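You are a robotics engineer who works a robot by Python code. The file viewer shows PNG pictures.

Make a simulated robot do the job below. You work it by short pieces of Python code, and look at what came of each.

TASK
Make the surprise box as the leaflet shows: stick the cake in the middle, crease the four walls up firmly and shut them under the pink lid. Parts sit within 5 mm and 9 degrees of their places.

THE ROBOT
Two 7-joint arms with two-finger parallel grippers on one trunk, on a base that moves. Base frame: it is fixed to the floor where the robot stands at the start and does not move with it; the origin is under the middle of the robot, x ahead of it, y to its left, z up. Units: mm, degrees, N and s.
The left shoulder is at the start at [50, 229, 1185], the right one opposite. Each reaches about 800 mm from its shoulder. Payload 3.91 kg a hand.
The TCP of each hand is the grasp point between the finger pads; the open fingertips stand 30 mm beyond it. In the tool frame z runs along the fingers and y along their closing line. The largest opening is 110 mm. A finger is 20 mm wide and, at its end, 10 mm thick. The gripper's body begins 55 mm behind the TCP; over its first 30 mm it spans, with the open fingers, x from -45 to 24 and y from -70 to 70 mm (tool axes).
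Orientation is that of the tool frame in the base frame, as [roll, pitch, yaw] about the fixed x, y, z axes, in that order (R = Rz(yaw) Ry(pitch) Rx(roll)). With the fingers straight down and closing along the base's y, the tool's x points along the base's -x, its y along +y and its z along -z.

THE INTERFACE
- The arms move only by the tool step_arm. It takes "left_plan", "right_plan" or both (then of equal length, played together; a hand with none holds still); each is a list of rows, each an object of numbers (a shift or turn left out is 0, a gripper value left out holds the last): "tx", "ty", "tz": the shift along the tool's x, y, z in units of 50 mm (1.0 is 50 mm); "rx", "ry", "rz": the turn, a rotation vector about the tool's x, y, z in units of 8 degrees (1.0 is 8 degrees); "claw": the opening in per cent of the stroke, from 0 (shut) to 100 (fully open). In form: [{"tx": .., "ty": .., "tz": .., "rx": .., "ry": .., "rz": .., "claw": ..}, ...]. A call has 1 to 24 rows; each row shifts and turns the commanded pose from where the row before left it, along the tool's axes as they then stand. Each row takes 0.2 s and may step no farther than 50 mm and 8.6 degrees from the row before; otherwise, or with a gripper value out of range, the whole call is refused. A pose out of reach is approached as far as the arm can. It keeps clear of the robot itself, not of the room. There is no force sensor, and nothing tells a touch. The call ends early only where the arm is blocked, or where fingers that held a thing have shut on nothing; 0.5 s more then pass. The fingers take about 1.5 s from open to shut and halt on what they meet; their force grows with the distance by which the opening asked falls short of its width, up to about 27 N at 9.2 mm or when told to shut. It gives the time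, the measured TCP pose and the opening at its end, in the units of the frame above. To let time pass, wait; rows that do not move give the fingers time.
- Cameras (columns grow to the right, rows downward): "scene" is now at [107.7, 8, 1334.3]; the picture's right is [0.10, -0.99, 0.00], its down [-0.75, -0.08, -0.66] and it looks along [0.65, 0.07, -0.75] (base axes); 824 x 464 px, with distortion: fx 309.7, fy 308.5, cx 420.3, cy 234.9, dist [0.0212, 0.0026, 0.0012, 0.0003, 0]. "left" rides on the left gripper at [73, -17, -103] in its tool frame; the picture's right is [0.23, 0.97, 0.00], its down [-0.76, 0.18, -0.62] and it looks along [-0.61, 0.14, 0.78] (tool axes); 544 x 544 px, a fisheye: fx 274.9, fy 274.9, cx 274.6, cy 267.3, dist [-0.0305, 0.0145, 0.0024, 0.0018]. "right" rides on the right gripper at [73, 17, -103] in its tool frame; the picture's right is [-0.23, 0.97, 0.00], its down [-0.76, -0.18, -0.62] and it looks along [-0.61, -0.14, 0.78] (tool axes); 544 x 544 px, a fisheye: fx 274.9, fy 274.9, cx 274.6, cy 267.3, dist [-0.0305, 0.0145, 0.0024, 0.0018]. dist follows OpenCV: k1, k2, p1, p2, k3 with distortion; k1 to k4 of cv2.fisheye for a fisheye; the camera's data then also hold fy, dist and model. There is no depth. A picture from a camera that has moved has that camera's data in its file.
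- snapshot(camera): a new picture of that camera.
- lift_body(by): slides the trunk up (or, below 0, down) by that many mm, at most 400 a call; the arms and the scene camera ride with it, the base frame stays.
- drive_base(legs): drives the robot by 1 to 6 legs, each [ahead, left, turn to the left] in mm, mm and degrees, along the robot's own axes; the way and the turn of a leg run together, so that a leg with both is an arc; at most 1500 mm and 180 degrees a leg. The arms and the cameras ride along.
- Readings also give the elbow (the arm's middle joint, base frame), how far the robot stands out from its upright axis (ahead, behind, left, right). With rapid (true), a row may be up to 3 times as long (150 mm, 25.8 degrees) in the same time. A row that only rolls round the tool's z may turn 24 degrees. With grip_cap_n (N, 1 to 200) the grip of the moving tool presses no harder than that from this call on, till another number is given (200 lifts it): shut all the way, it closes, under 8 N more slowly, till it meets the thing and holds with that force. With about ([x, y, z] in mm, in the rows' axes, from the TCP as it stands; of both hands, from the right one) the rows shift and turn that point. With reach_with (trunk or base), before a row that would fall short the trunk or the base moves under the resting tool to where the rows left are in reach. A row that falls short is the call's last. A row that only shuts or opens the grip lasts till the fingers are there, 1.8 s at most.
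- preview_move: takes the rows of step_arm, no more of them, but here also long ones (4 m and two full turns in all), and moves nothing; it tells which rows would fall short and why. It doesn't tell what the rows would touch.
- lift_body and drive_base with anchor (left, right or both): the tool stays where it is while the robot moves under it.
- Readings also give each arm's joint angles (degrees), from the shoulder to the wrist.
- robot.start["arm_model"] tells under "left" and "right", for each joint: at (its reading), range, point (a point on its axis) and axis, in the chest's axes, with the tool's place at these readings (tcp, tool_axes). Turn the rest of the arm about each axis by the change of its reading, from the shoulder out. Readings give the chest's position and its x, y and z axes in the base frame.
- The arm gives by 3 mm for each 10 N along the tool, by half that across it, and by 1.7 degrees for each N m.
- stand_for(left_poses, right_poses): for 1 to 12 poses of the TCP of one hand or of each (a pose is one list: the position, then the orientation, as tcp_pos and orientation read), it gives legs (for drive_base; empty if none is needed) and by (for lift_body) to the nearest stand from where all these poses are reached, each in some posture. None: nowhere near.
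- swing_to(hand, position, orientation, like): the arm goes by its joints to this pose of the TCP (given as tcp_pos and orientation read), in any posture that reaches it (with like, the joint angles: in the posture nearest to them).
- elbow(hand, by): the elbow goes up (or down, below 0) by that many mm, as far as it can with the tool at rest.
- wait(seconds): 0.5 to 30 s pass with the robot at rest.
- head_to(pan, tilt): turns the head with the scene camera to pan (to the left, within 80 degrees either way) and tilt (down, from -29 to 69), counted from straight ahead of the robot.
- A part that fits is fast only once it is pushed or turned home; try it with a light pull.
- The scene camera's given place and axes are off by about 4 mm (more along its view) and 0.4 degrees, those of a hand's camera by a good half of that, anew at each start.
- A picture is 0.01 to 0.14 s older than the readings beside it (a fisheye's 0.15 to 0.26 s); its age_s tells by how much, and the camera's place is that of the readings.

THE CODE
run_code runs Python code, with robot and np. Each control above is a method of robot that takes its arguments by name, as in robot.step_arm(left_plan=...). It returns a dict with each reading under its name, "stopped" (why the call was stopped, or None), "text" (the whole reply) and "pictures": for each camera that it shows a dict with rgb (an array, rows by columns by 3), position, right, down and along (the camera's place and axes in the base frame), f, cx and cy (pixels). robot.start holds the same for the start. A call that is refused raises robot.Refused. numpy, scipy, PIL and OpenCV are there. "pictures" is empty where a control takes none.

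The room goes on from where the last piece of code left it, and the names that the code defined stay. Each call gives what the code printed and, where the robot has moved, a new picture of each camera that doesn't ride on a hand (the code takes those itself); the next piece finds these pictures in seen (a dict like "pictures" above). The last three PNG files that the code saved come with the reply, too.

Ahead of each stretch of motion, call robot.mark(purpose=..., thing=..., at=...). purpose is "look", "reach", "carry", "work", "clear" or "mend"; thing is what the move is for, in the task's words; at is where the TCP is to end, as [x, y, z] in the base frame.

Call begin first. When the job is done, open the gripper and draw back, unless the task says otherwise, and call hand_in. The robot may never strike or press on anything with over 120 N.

Request:
begin()

```text
The code runs in /workdir/runs/start0.
time: 0.0
left_tcp_pos: [500.1, 203.2, 1120.6]
left_orientation: [179.9, 0.0, -180.0]
left_finger_gap: 110.0
left_joint angles: [107.2, 39.8, -92.3, 87.7, -77.1, 99.2, -131.3]
left_elbow: [289.4, 412.1, 1258.9]
right_tcp_pos: [390.2, -146.3, 1175.7]
right_orientation: [-180.0, -0.1, -180.0]
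right_finger_gap: 110.2
right_joint angles: [99.2, 37.3, -66.6, 107.3, -73.1, 114.9, -104.7]
right_elbow: [303.5, -400.5, 1231.4]
trunk travel left (down, up): [-405.0, 98.0]
robot x, y, heading: [-0.3, 2.6, 0.0]
stands out: [548.0, 295.0, 476.0, 470.0]
chest position: [0.1, 0.4, 1186.2]
chest axes: [[1.0, 0.0, 0.0], [0.0, 1.0, 0.0], [0.0, 0.0, 1.0]]
head pan, tilt: [5.8, 48.9]
at 0 s; pictures: scene
```

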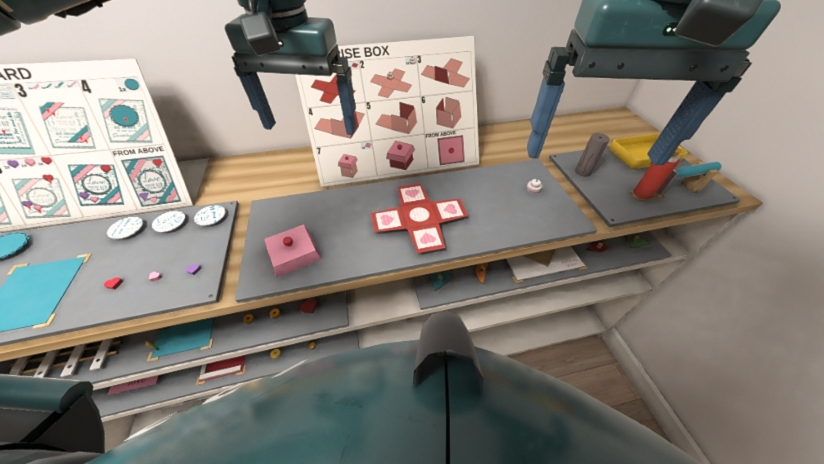

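```python
from PIL import Image
import cv2, json
print(robot.start.keys())
print({k:v for k,v in robot.start.items() if k not in('pictures','text')})
def sv(p,name,crop=None,s=1):
    im=Image.fromarray(p['rgb'])
    if crop: im=im.crop(crop)
    if s!=1: im=im.resize((int(im.width*s),int(im.height*s)),Image.LANCZOS)
    im.save(name)
P0={}
for c in ['scene','left','right']:
    r=robot.snapshot(camera=c); P0[c]=r['pictures'][c]
    print({k:v for k,v in P0[c].items() if k!='rgb'})
sv(P0['scene'],'a.png',(290,20,500,200),5)
sv(P0['left'],'b.png',None,2)
sv(P0['right'],'c.png',None,2)
```

```text
dict_keys(['stopped', 'text', 'time', 'left_tcp_pos', 'left_orientation', 'left_finger_gap', 'left_joint angles', 'left_elbow', 'right_tcp_pos', 'right_orientation', 'right_finger_gap', 'right_joint angles', 'right_elbow', 'trunk travel left (down, up)', 'robot x, y, heading', 'stands out', 'chest position', 'chest axes', 'head pan, tilt', 'pictures', 'arm_model'])
{'stopped': None, 'time': 0.0, 'left_tcp_pos': [500.1, 203.2, 1120.6], 'left_orientation': [179.9, 0.0, -180.0], 'left_finger_gap': 110.0, 'left_joint angles': [107.2, 39.8, -92.3, 87.7, -77.1, 99.2, -131.3], 'left_elbow': [289.4, 412.1, 1258.9], 'right_tcp_pos': [390.2, -146.3, 1175.7], 'right_orientation': [-180.0, -0.1, -180.0], 'right_finger_gap': 110.2, 'right_joint angles': [99.2, 37.3, -66.6, 107.3, -73.1, 114.9, -104.7], 'right_elbow': [303.5, -400.5, 1231.4], 'trunk travel left (down, up)': [-405.0, 98.0], 'robot x, y, heading': [-0.3, 2.6, 0.0], 'stands out': [548.0, 295.0, 476.0, 470.0], 'chest position': [0.1, 0.4, 1186.2], 'chest axes': [[1.0, 0.0, 0.0], [0.0, 1.0, 0.0], [0.0, 0.0, 1.0]], 'head pan, tilt': [5.8, 48.9], 'arm_model': {'left': {'at': [107.23, 39.83, -92.32, 87.7, -77.08, 99.18, -131.32], 'range':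 [[-66.0, 170.0], [-23.0, 147.0], [-147.0, 147.0], [2.0, 144.0], [-164.0, 164.0], [-115.0, 115.0], [-172.0, 172.0]], 'point': [[50.0, 164.6, 0.0], [50.0, 229.0, 0.0], [118.2, 288.6, 21.2], [289.8, 412.2, 73.6], [366.6, 354.5, 93.3], [499.6, 203.3, 126.0], [499.7, 203.3, 71.0]], 'axis': [[0.0, -1.0, 0.0], [-0.2963, 0.0, 0.9551], [-0.7335, -0.6405, -0.2275], [0.2713, 0.031, -0.962], [-0.6522, 0.741, -0.16], [0.7506, 0.6607, 0.0006], [-0.0008, -0.0001, 1.0]], 'slides': [False, False, False, False, False, False, False], 'tcp': [499.8, 203.3, -64.0], 'tool_axes': [[-1.0, -0.0006, -0.0008], [-0.0006, 1.0, 0.0001], [0.0008, 0.0001, -1.0]]}, 'right': {'at': [99.18, 37.3, -66.64, 107.34, -73.07, 114.87, -104.68], 'range': [[-66.0, 170.0], [-23.0, 147.0], [-147.0, 147.0], [2.0, 144.0], [-164.0, 164.0], [-115.0, 115.0], [-172.0, 172.0]], 'point': [[50.0, -164.6, 0.0], [50.0, -229.0, 0.0], [123.0, -285.4, 11.8], [303.2, -402.3, 48.9], [343.1, -325.2, 94.6], [390.0, -146.2, 180.4], [390.0, -146.2, 125.4]], 'axis': [[0.0, -1.0, 0.0], [0.1595, 0.0, -0.9872], [0.7853, -0.606, 0.1268], [-0.3836, -0.3154, 0.8679], [0.2299, 0.8777, 0.4206], [-0.9674, 0.2534, 0.0], [0.0, -0.0001, -1.0]], 'slides': [False, False, False, False, False, False, False], 'tcp': [390.0, -146.2, -9.6], 'tool_axes': [[-1.0, -0.0001, 0.0], [-0.0001, 1.0, -0.0001], [0.0, -0.0001, -1.0]]}}}
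{'position': array([ 107.7,    8. , 1334.3]), 'right': array([ 0.1018, -0.9948,  0.    ]), 'down': array([-0.7502, -0.0767, -0.6568]), 'along': array([ 0.6534,  0.0668, -0.7541]), 'f': 309.7, 'cx': 420.3, 'cy': 234.9, 'fy': 308.5, 'dist': array([0.0212, 0.0026, 0.0012, 0.0003, 0.    ]), 'model': 'radial', 'age_s': 0.025}
{'position': array([ 427.4,  185.7, 1224.9]), 'right': array([-2.266e-01,  9.740e-01,  3.000e-04]), 'down': array([0.7618, 0.177 , 0.6231]), 'along': array([ 0.6068,  0.1414, -0.7822]), 'f': 274.9, 'cx': 274.6, 'cy': 267.3, 'fy': 274.9, 'dist': array([-0.0305,  0.0145,  0.0024,  0.0018]), 'model': 'fisheye', 'age_s': 0.192}
{'position': array([ 316.6, -129.2, 1279.7]), 'right': array([2.283e-01, 9.736e-01, 2.000e-04]), 'down': array([ 0.7603, -0.1784,  0.6245]), 'along': array([ 0.6081, -0.1424, -0.7809]), 'f': 274.9, 'cx': 274.6, 'cy': 267.3, 'fy': 274.9, 'dist': array([-0.0305,  0.0145,  0.0024,  0.0018]), 'model': 'fisheye', 'age_s': 0.212}
at 0 s; pictures: a.png, b.png, c.png
```

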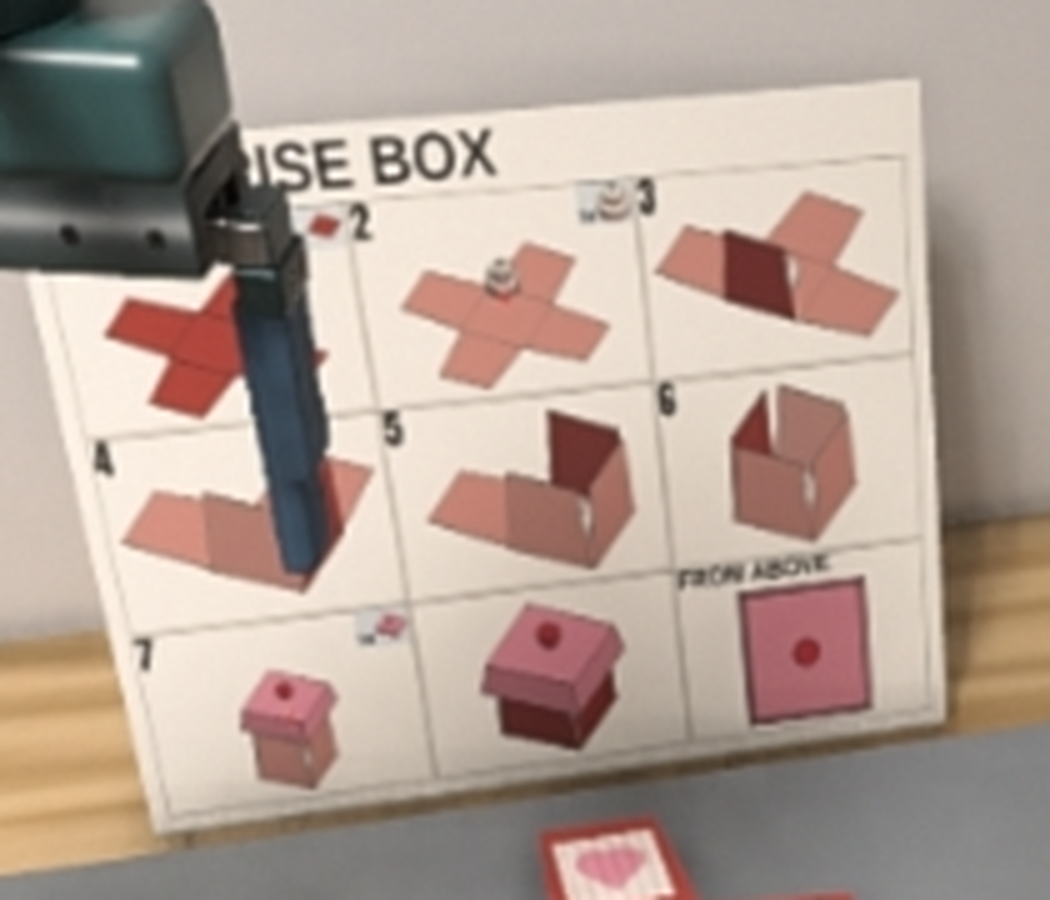

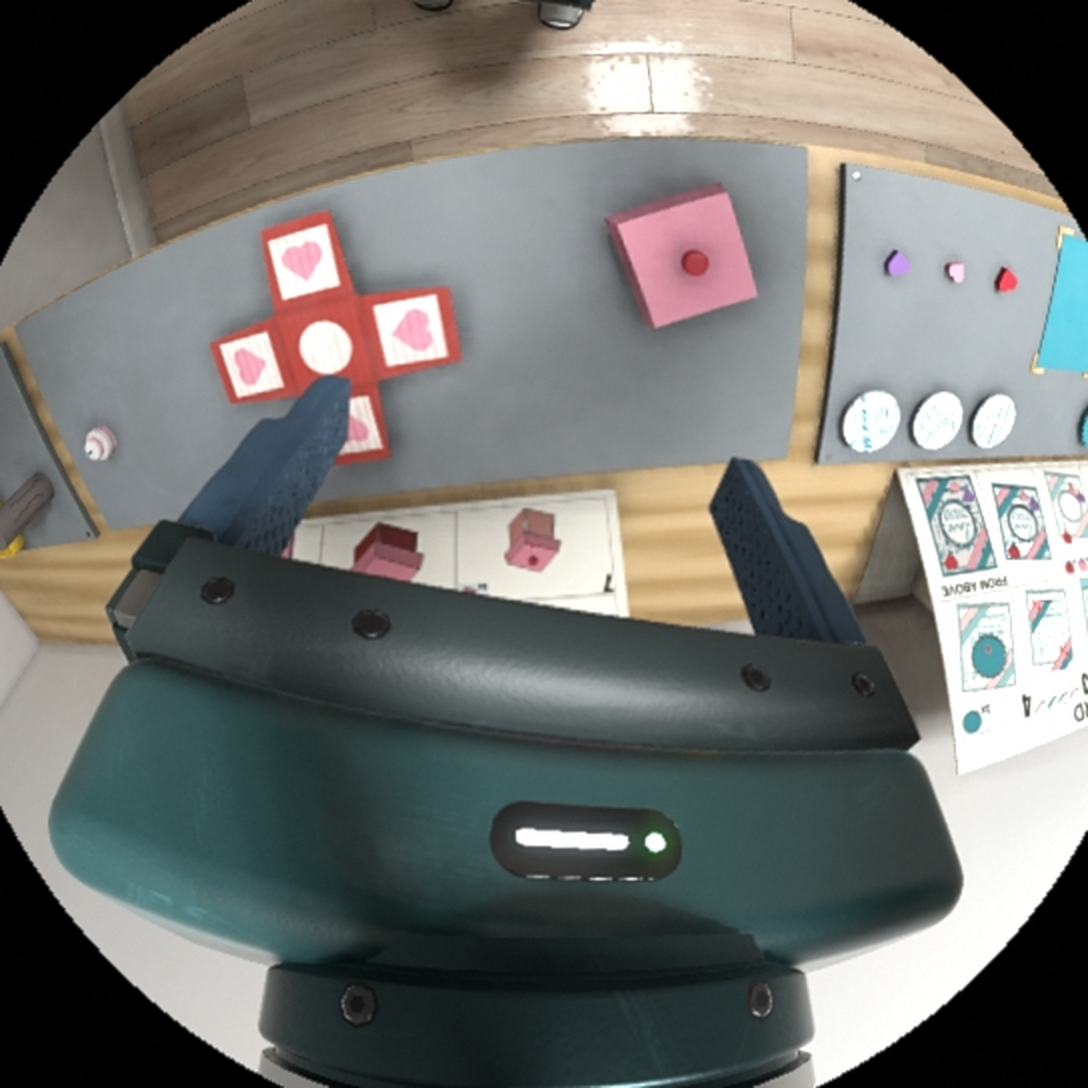

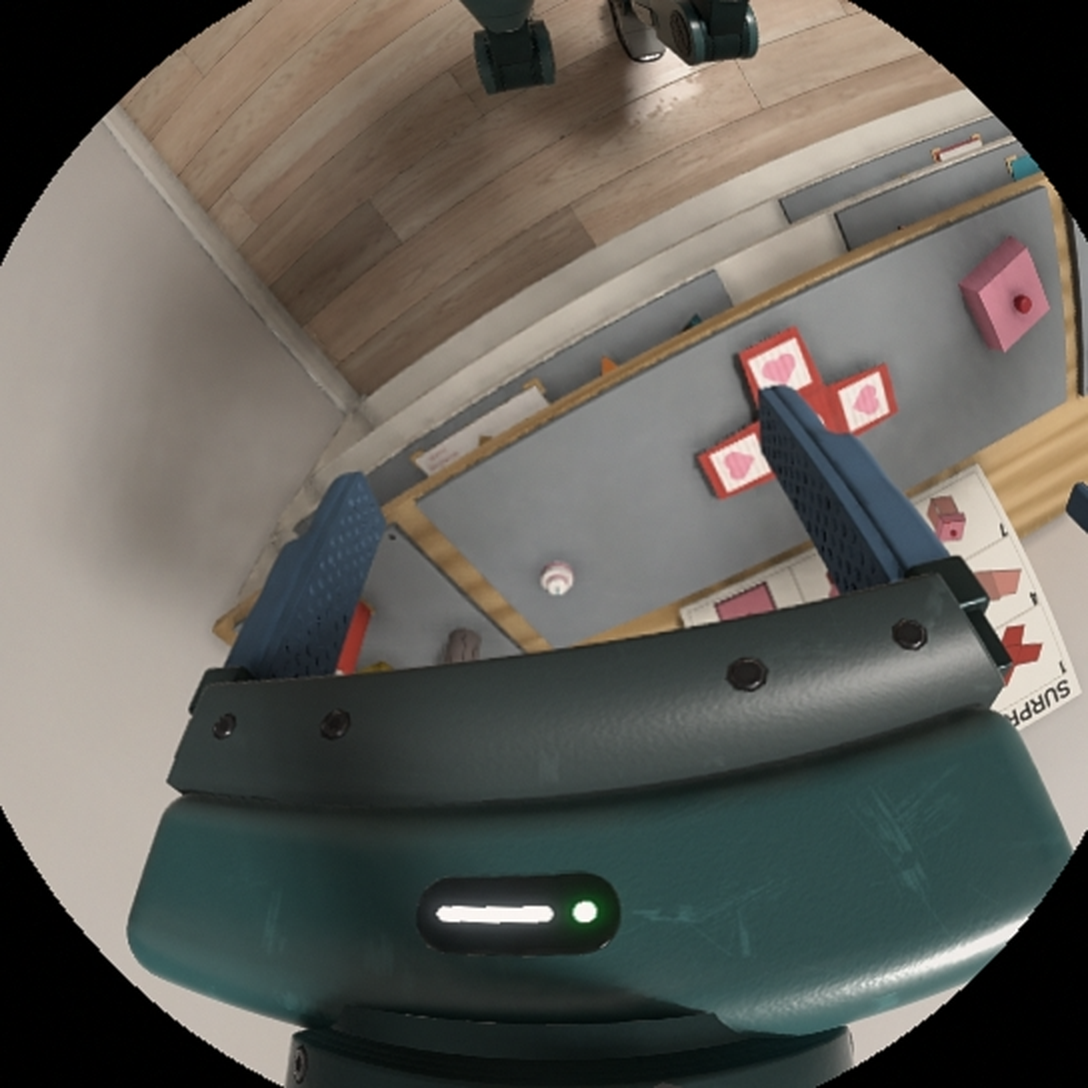

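```python
from scipy.spatial.transform import Rotation as Rot
from PIL import ImageDraw
def ray(p,u,v):
    K=np.array([[p['f'],0,p['cx']],[0,p.get('fy',p['f']),p['cy']],[0,0,1.]])
    pt=np.array([[[u,v]]],float)
    if p['model']=='fisheye': n=cv2.fisheye.undistortPoints(pt,K,np.array(p['dist'],float))[0,0]
    else: n=cv2.undistortPoints(pt,K,np.array(p['dist'],float))[0,0]
    d=n[0]*np.array(p['right'])+n[1]*np.array(p['down'])+np.array(p['along'])
    return np.array(p['position'],float),d/np.linalg.norm(d)
def proj(p,X):
    X=np.atleast_2d(np.array(X,float))-p['position']
    c=np.stack([X@p['right'],X@p['down'],X@p['along']],1)
    K=np.array([[p['f'],0,p['cx']],[0,p.get('fy',p['f']),p['cy']],[0,0,1.]])
    if p['model']=='fisheye':
        r=np.hypot(c[:,0],c[:,1]); th=np.arctan2(r,c[:,2]); k=p['dist']
        td=th*(1+k[0]*th**2+k[1]*th**4+k[2]*th**6+k[3]*th**8)
        return np.stack([p['cx']+p['f']*td*c[:,0]/r,p['cy']+p['fy']*td*c[:,1]/r],1)
    return cv2.projectPoints(c.reshape(-1,1,3),np.zeros(3),np.zeros(3),K,np.array(p['dist'],float))[0][:,0]
def onz(p,u,v,z):
    o,d=ray(p,u,v); return o+d*(z-o[2])/d[2]
def tri(obs):
    A=np.zeros((3,3));b=np.zeros(3);R=[]
    for p,u,v in obs:
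        o,d=ray(p,u,v);M=np.eye(3)-np.outer(d,d);A+=M;b+=M@o;R.append((o,M))
    X=np.linalg.solve(A,b)
    return X.round(1),[round(float(np.linalg.norm(M@(X-o))),1) for o,M in R]
def zoom(p,name,crop,s,pts=None,grid=10):
    im=Image.fromarray(p['rgb']).crop(crop); im=im.resize((im.width*s,im.height*s),Image.BICUBIC)
    d=ImageDraw.Draw(im)
    if grid:
        for x in range((crop[0]//grid+1)*grid,crop[2],grid):
            X=(x+.5-crop[0])*s; d.line([X,0,X,8],fill='yellow'); d.text((X+2,8),str(x),fill='yellow')
        for y in range((crop[1]//grid+1)*grid,crop[3],grid):
            Y=(y+.5-crop[1])*s; d.line([0,Y,8,Y],fill='yellow'); d.text((10,Y-5),str(y),fill='yellow')
    if pts is not None:
        for u,v in proj(p,pts):
            X=(u+.5-crop[0])*s;Y=(v+.5-crop[1])*s; d.ellipse([X-2,Y-2,X+2,Y+2],fill='lime')
    im.save(name)
zoom(P0['scene'],'a.png',(360,170,480,265),9)
zoom(P0['left'],'b.png',(95,95,245,245),7)
zoom(P0['right'],'c.png',(340,150,460,260),9)
```

```text
at 0 s; pictures: a.png, b.png, c.png
```

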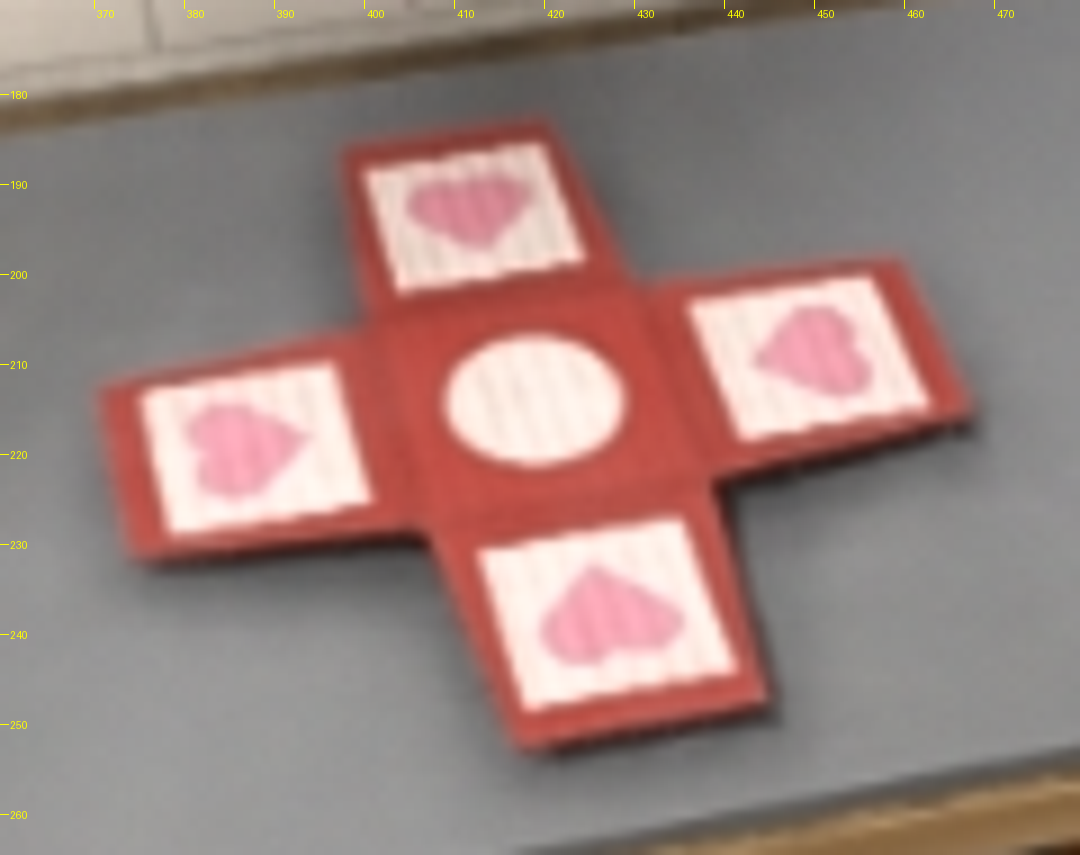

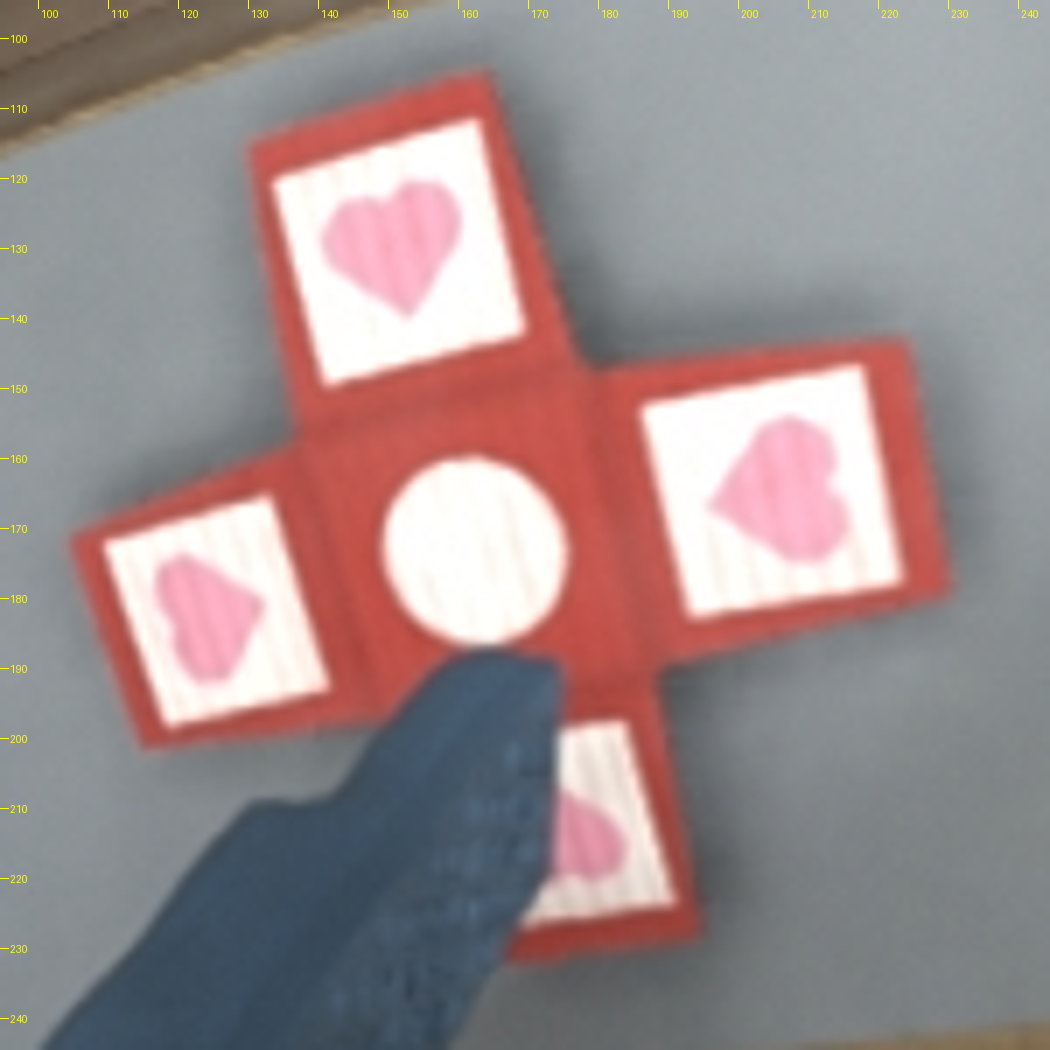

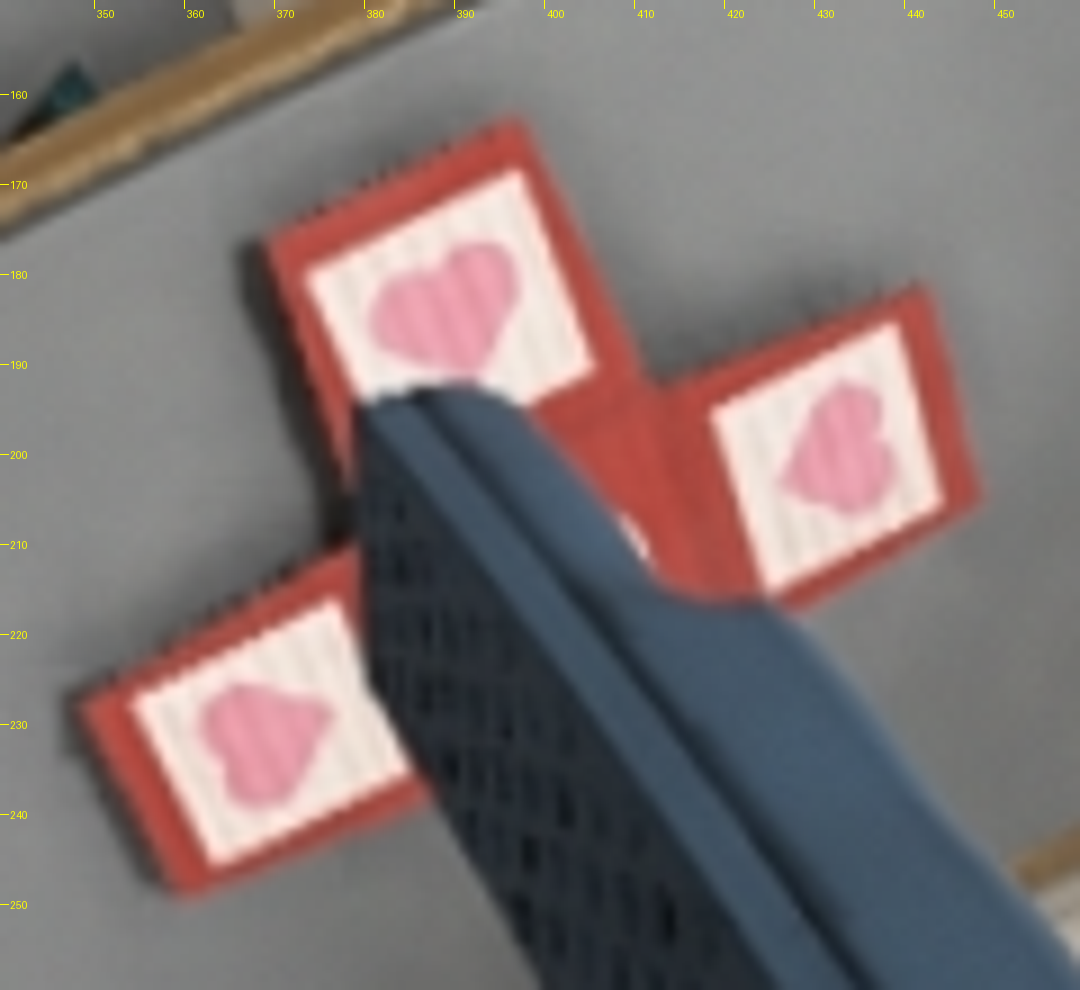

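```python
def Z(p,crop,s): return lambda X,Y:(p,crop[0]+X/s-.5,crop[1]+Y/s-.5)
S=Z(P0['scene'],(360,170),9);L=Z(P0['left'],(95,95),7);R=Z(P0['right'],(340,150),9)
O0={
'Nw_i+':[S(477,550),L(526,332),R(596,369)],'Nw_i-':[S(682,517),L(325,387)],'Nw_o-':[S(739,671),L(272,181),R(304,273)],'Nw_o+':[S(524,711),L(479,118),R(519,168)],
'Lw_of':[S(139,394),L(904,581),R(946,503)],'Lw_if':[S(333,361),L(690,620),R(766,597)],'Lw_in':[S(372,502),L(640,406),R(710,410)],'Lw_on':[S(170,535),L(863,364),R(896,321)],
'Rw_if':[S(689,301),L(330,688)],'Rw_of':[S(870,275),L(167,728),R(213,867)],'Rw_on':[S(931,407),L(103,542),R(131,703)],'Rw_in':[S(741,441),L(270,494),R(335,598)],
'Fw_o+':[S(363,170),L(676,903)],'Fw_i+':[S(399,294),L(626,720)],
'N+':[S(520,752),L(489,68),R(521,115)],'N-':[S(770,699),L(245,146),R(264,240)],
'Lf':[S(94,387),L(954,594),R(985,502)],'Ln':[S(133,562),L(908,336),R(927,283)],
'Rf':[S(903,256),L(143,750),R(180,900)],'Rn':[S(974,418),L(68,537),R(79,706)],
'F+':[S(338,149),L(706,937)],'C':[S(535,399),L(475,552)]}
for k,o in O0.items(): print(k,*tri(o))
def multi(name,items,s):
    ims=[]
    for it in items:
        p,c=it[:2]
        zoom(p,'/tmp/_z.png',c,s,it[2] if len(it)>2 else None); ims.append(Image.open('/tmp/_z.png').copy())
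    W=sum(i.width for i in ims);H=max(i.height for i in ims);o=Image.new('RGB',(W,H));x=0
    for i in ims:o.paste(i,(x,0));x+=i.width
    o.save(name)
multi('a.png',[(P0['scene'],(520,170,550,200)),(P0['left'],(35,207,65,237)),(P0['right'],(263,274,293,304))],16)
multi('b.png',[(P0['scene'],(255,215,330,290)),(P0['left'],(298,85,388,175)),(P0['right'],(470,110,535,185))],7)
```

```text
Nw_i+ [528.7  62.5 859.1] [4.8, 1.8, 3.2]
Nw_i- [541.7  20.  864.1] [1.8, 1.8]
Nw_o- [501.1   1.5 856.8] [4.1, 1.6, 2.9]
Nw_o+ [485.1  47.1 856.9] [4.5, 2.1, 2.9]
Lw_of [568.8 148.3 861.9] [5.0, 2.6, 2.6]
Lw_if [586.2 104.3 860.1] [4.9, 2.2, 3.0]
Lw_in [541.   88.6 859.4] [4.6, 2.0, 2.9]
Lw_on [525.4 132.8 860.4] [4.8, 2.3, 2.7]
Rw_if [608.9  23.8 868.4] [1.0, 1.0]
Rw_of [632.  -24.6 858.1] [4.9, 1.7, 3.7]
Rw_on [587.  -40.3 858.1] [4.7, 1.8, 3.7]
Rw_in [571.1   4.4 857.9] [4.7, 1.7, 3.4]
Fw_o+ [645.4 108.6 872.4] [1.8, 1.8]
Fw_i+ [605.5  93.8 868.1] [2.1, 2.1]
N+ [474.6  47.6 856.2] [3.8, 2.0, 2.2]
N- [493.8  -5.7 856.4] [4.1, 1.5, 3.1]
Lf [569.6 158.9 862.2] [5.3, 2.8, 2.8]
Ln [518.3 140.4 858.9] [4.4, 2.5, 2.1]
Rf [639.1 -32.4 858.1] [4.7, 1.8, 3.7]
Rn [586.9 -50.9 856.1] [4.8, 1.7, 3.6]
F+ [652.4 116.  872.8] [1.8, 1.8]
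C [573.2  57.3 867.2] [1.7, 1.7]
at 0 s; pictures: a.png, _z.png, b.png
```

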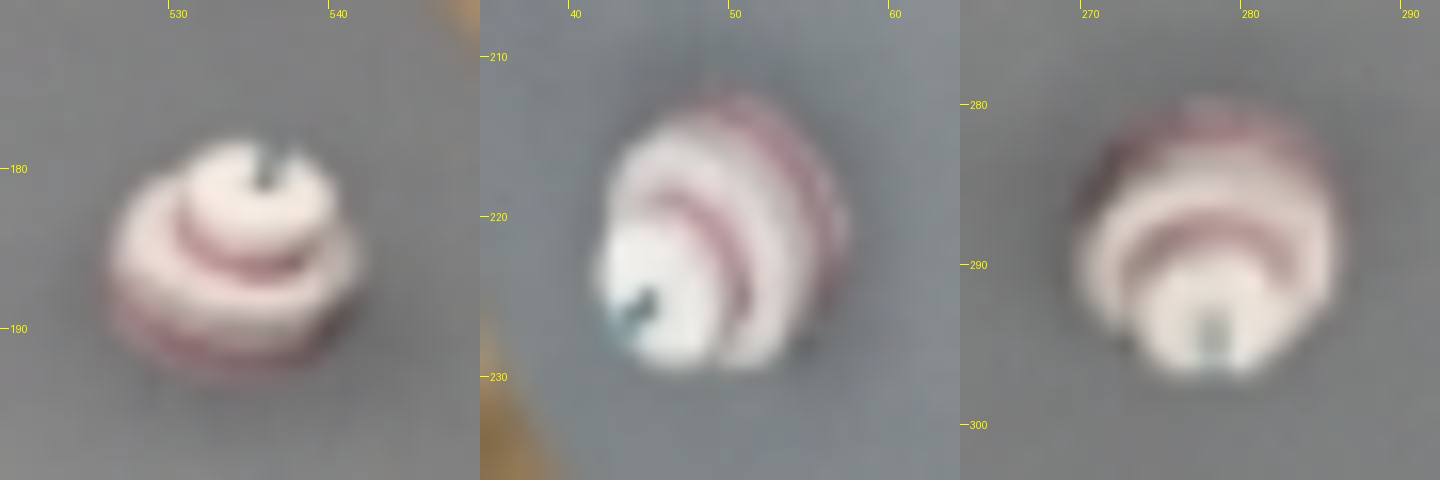

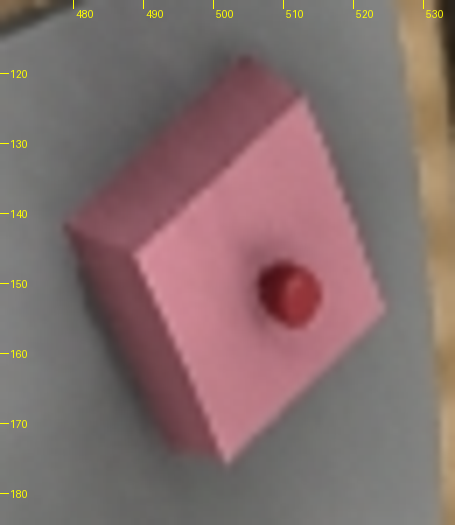

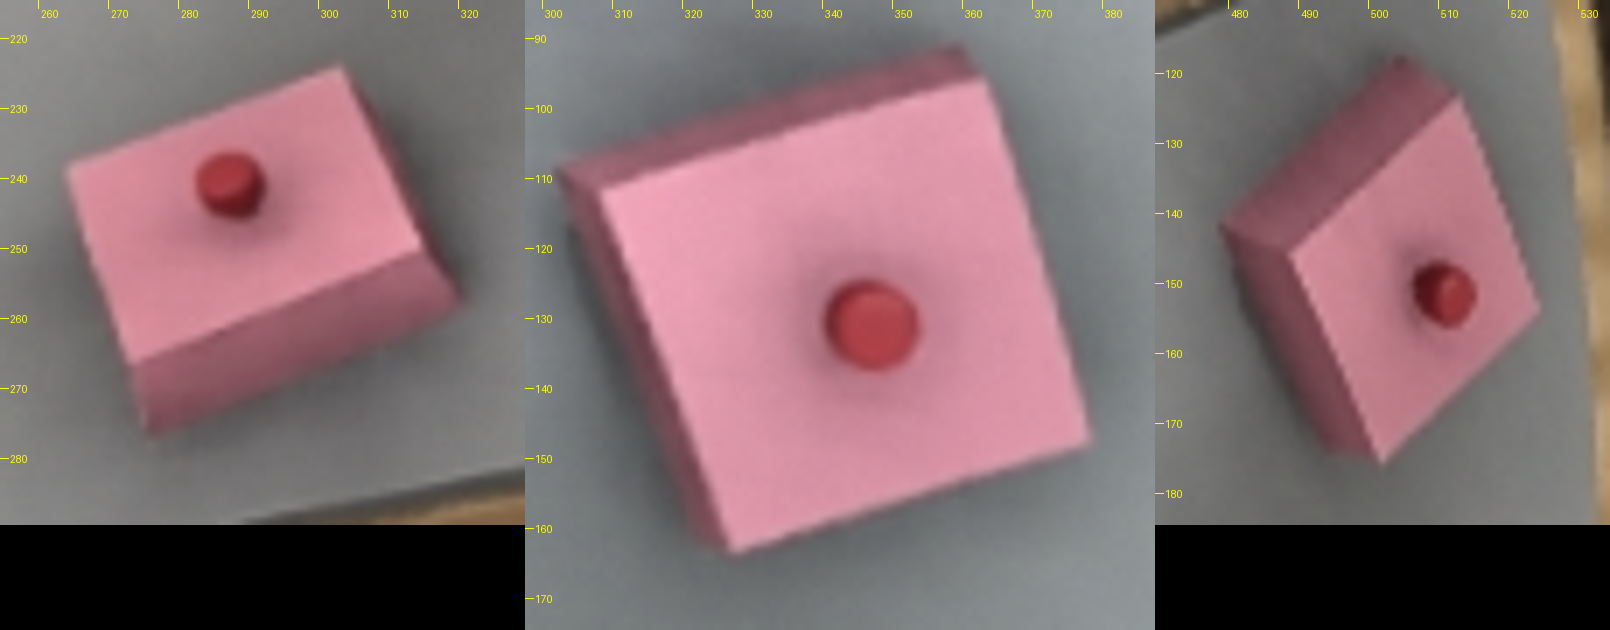

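```python
S=Z(P0['scene'],(255,215),7);L=Z(P0['left'],(298,85),7);R=Z(P0['right'],(470,110),7)
O0.update({'lid_tf+':[S(65,167),L(1093-525,443),R(1541-1155,310)],'lid_tf-':[S(341,64),L(732-525,554),R(1382-1155,466)],
'lid_tn-':[S(422,247),L(599-525,191),R(1289-1155,254)],'lid_tn+':[S(129,365),L(985-525,78),R(1459-1155,95)],
'lid_bn+':[S(148,437),L(960-525,43),R(1401-1155,52)],'lid_bn-':[S(465,302),L(553-525,168),R(1218-1155,224)],
'knob':[S(226,176),L(877-525,329),R(1456-1155,298)]})
S=Z(P0['scene'],(520,170),16);L=Z(P0['left'],(35,207),16);R=Z(P0['right'],(263,274),16)
O0['caketop']=[S(263,184),L(645-480,303),R(1214-960,320)]
for c in P0: P0[c]['cam']=c
from scipy.optimize import least_squares
CAL={c:np.zeros(6) for c in P0}
def cal(p,C=None):
    d=(C or CAL)[p['cam']]; A=np.stack([p['right'],p['down'],p['along']],1)
    A2=A@Rot.from_rotvec(np.radians(d[3:])).as_matrix()
    q=dict(p); q['position']=p['position']+A@d[:3]; q['right'],q['down'],q['along']=A2.T; return q
SIG={'scene':np.array([3,3,5,.35,.35,.35]),'left':np.array([1.6,1.6,2.8,.2,.2,.2]),'right':np.array([1.6,1.6,2.8,.2,.2,.2])}
def ba(O,extra=None,sp=0.4):
    ks=list(O);cs=list(SIG)
    x0=np.concatenate([np.zeros(18)]+[tri(O[k])[0] for k in ks])
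    def f(x):
        C={c:x[6*i:6*i+6] for i,c in enumerate(cs)};r=[C[c]/SIG[c] for c in cs];cache={}
        for i,k in enumerate(ks):
            for p,u,v in O[k]:
                if id(p) not in cache: cache[id(p)]=cal(p,C)
                r.append((proj(cache[id(p)],x[18+3*i:21+3*i])[0]-[u,v])/sp)
        if extra: r.append(extra(C,{k:x[18+3*i:21+3*i] for i,k in enumerate(ks)}))
        return np.concatenate(r)
    s=least_squares(f,x0,loss='soft_l1',f_scale=2)
    x=s.x;print('rms',np.sqrt(np.mean(s.fun[18:]**2))*sp)
    return {c:x[6*i:6*i+6] for i,c in enumerate(cs)},{k:x[18+3*i:21+3*i] for i,k in enumerate(ks)}
CAL,X0=ba(O0)
np.set_printoptions(suppress=True,precision=2,linewidth=160)
print(CAL)
for k in X0: print(k,X0[k].round(1))
sv(P0['scene'],'a.png',(200,20,780,320),3)
sv(P0['right'],'b.png',(440,220,544,370),7)
```

```text
rms 0.12171922697314913
{'scene': array([ 2.78,  1.16, -0.02, -0.21,  0.55, -0.14]), 'left': array([ 0.34,  1.41, -4.23, -0.07,  0.18, -0.02]), 'right': array([ 0.31, -1.08,  3.92,  0.02, -0.2 , -0.01])}
Nw_i+ [530.4  58.3 853.2]
Nw_i- [547.1  12.3 852.3]
Nw_o- [501.8  -3.2 852.5]
Nw_o+ [485.9  42.8 852.1]
Lw_of [572.4 145.6 853.8]
Lw_if [589.8 100.8 852.7]
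Lw_in [543.3  84.7 852.9]
Lw_on [527.7 129.7 853.3]
Rw_if [618.4  15.7 853.9]
Rw_of [635.  -29.8 852.4]
Rw_on [588.8 -45.5 853.3]
Rw_in [573.1  -0.4 852.6]
Fw_o+ [660.3 103.5 853.4]
Fw_i+ [616.5  88.  851.6]
N+ [475.3  43.3 851.7]
N- [494.4 -10.5 852.3]
Lf [573.4 156.4 854. ]
Ln [520.6 137.5 851.7]
Rf [642.2 -37.6 852.4]
Rn [588.7 -56.2 851.6]
F+ [668.2 111.3 853.1]
C [580.9  50.4 853.2]
lid_tf+ [469.4 344.6 865.9]
lid_tf- [514.6 281.1 867. ]
lid_tn- [451.6 236.6 865.5]
lid_tn+ [406.7 299.7 865. ]
lid_bn+ [400.3 300.4 840.1]
lid_bn- [451.  230.  841.4]
knob [460.5 290.7 879.2]
caketop [ 707.9 -214.5  865. ]
at 0 s; pictures: a.png, b.png
```

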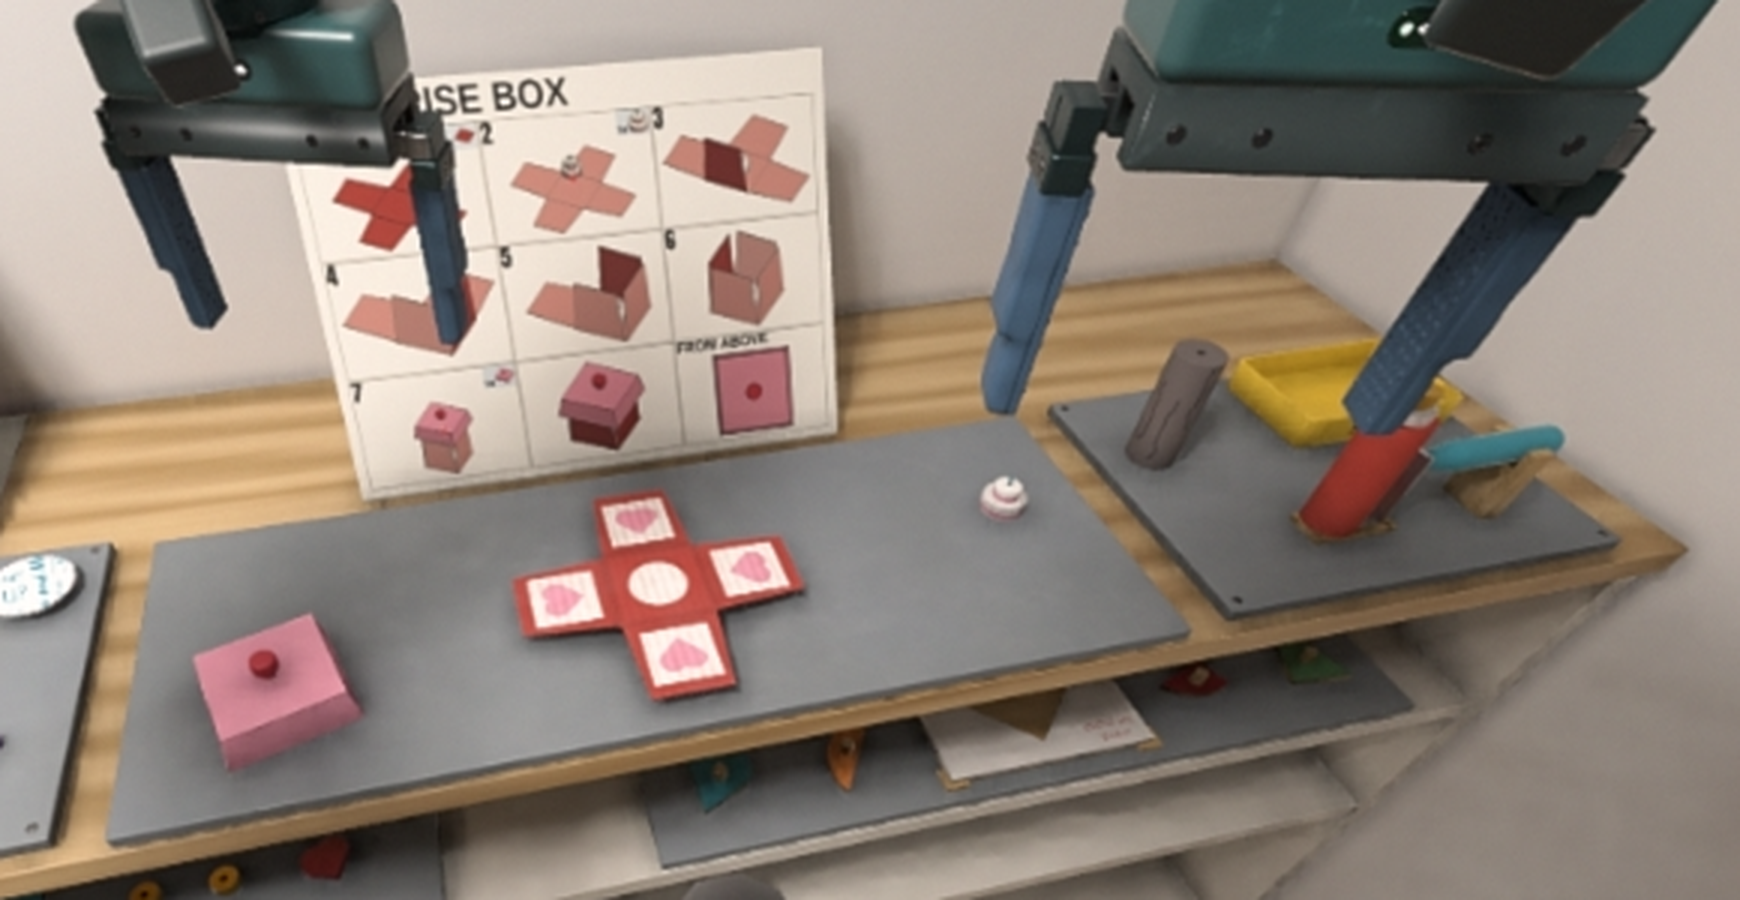

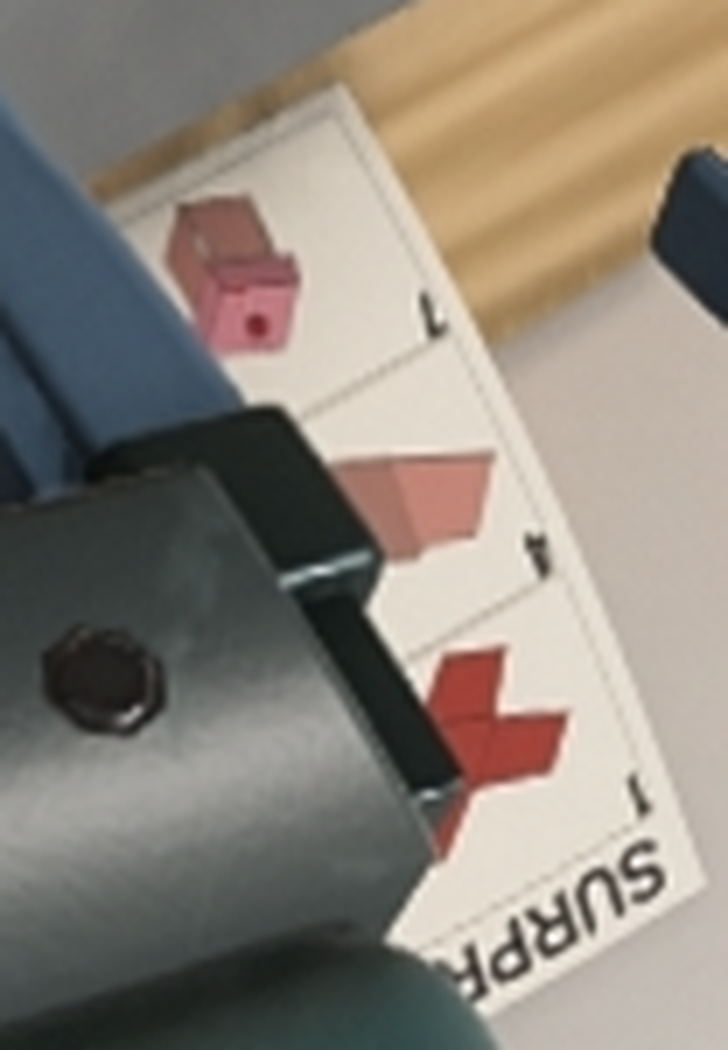

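```python
Q={c:cal(P0[c]) for c in P0}
s=lambda X,Y:(200+X/3-.5,20+Y/3-.5)
for n,uv in {'mat fl':s(156,543),'mat nl':s(107,838),'mat nr':s(1188,631),'mat fr':s(1017,416)}.items(): print(n,onz(Q['scene'],*uv,840.5))
print('leaf bl',tri([(Q['scene'],*s(363,499)),(Q['left'],614/2-.5,490/2-.5),(Q['right'],440+340/7-.5,220+83/7-.5)]))
print('leaf br',onz(Q['scene'],*s(838,434),835))
for z in (1050,1080,1100,1120): print(z,'leaf tr',onz(Q['scene'],*s(821,48),z),'tl',onz(Q['right'],440+705/7-.5,220+886/7-.5,z))
print('wheels',onz(Q['right'],515/2,92/2,40),onz(Q['right'],720/2,62/2,40),onz(Q['right'],645/2,60/2,40),onz(Q['left'],560/2,28/2,40))
print('shelf foot',onz(Q['right'],360/2,402/2,0),onz(Q['right'],600/2,255/2,0))
def Rdown(yaw): return Rot.from_euler('xyz',[180,0,180+yaw],degrees=True)
print(robot.stand_for(right_poses=[[708,-214,875,180,0,180],[708,-214,950,180,0,180],[581,50,890,180,0,200]],left_poses=[[460,290,900,180,0,215],[581,50,950,180,0,200],[660,100,880,180,0,200]]))
multi('a.png',[(P0['scene'],(515,40,580,165)),(P0['scene'],(635,70,735,175))],8)
multi('b.png',[(P0['right'],(110,225,205,345)),(P0['right'],(370,180,480,300))],7)
```

```text
mat fl [595.88 438.39 840.5 ]
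mat nl [349.16 352.19 840.5 ]
mat nr [ 585.76 -328.15  840.5 ]
mat fr [ 837.43 -246.51  840.5 ]
leaf bl (array([670.5, 301.4, 834.5]), [0.4, 0.3, 0.2])
leaf br [801.33 -87.7  835.  ]
1050 leaf tr [1080.15  -45.98 1050.  ] tl [ 917.51  456.85 1050.  ]
1080 leaf tr [ 977.2   -40.57 1080.  ] tl [ 837.95  379.04 1080.  ]
1100 leaf tr [ 908.56  -36.97 1100.  ] tl [ 784.91  327.16 1100.  ]
1120 leaf tr [ 839.93  -33.36 1120.  ] tl [ 731.87  275.28 1120.  ]
wheels [ 129.05 -160.11   40.  ] [128.36 279.62  40.  ] [108.6  119.33  40.  ] [112.69 136.89  40.  ]
shelf foot [ 760.43 -750.01    0.  ] [545.16 -67.84   0.  ]
{'stopped': None, 'text': 'legs: [[150.0, -75.0, 0.0], [0.0, 0.0, 15.0]]\nby: -100.0', 'legs': [[150.0, -75.0, 0.0], [0.0, 0.0, 15.0]], 'by': -100.0, 'pictures': {}}
at 0 s; pictures: scene, a.png, _z.png, b.png
```

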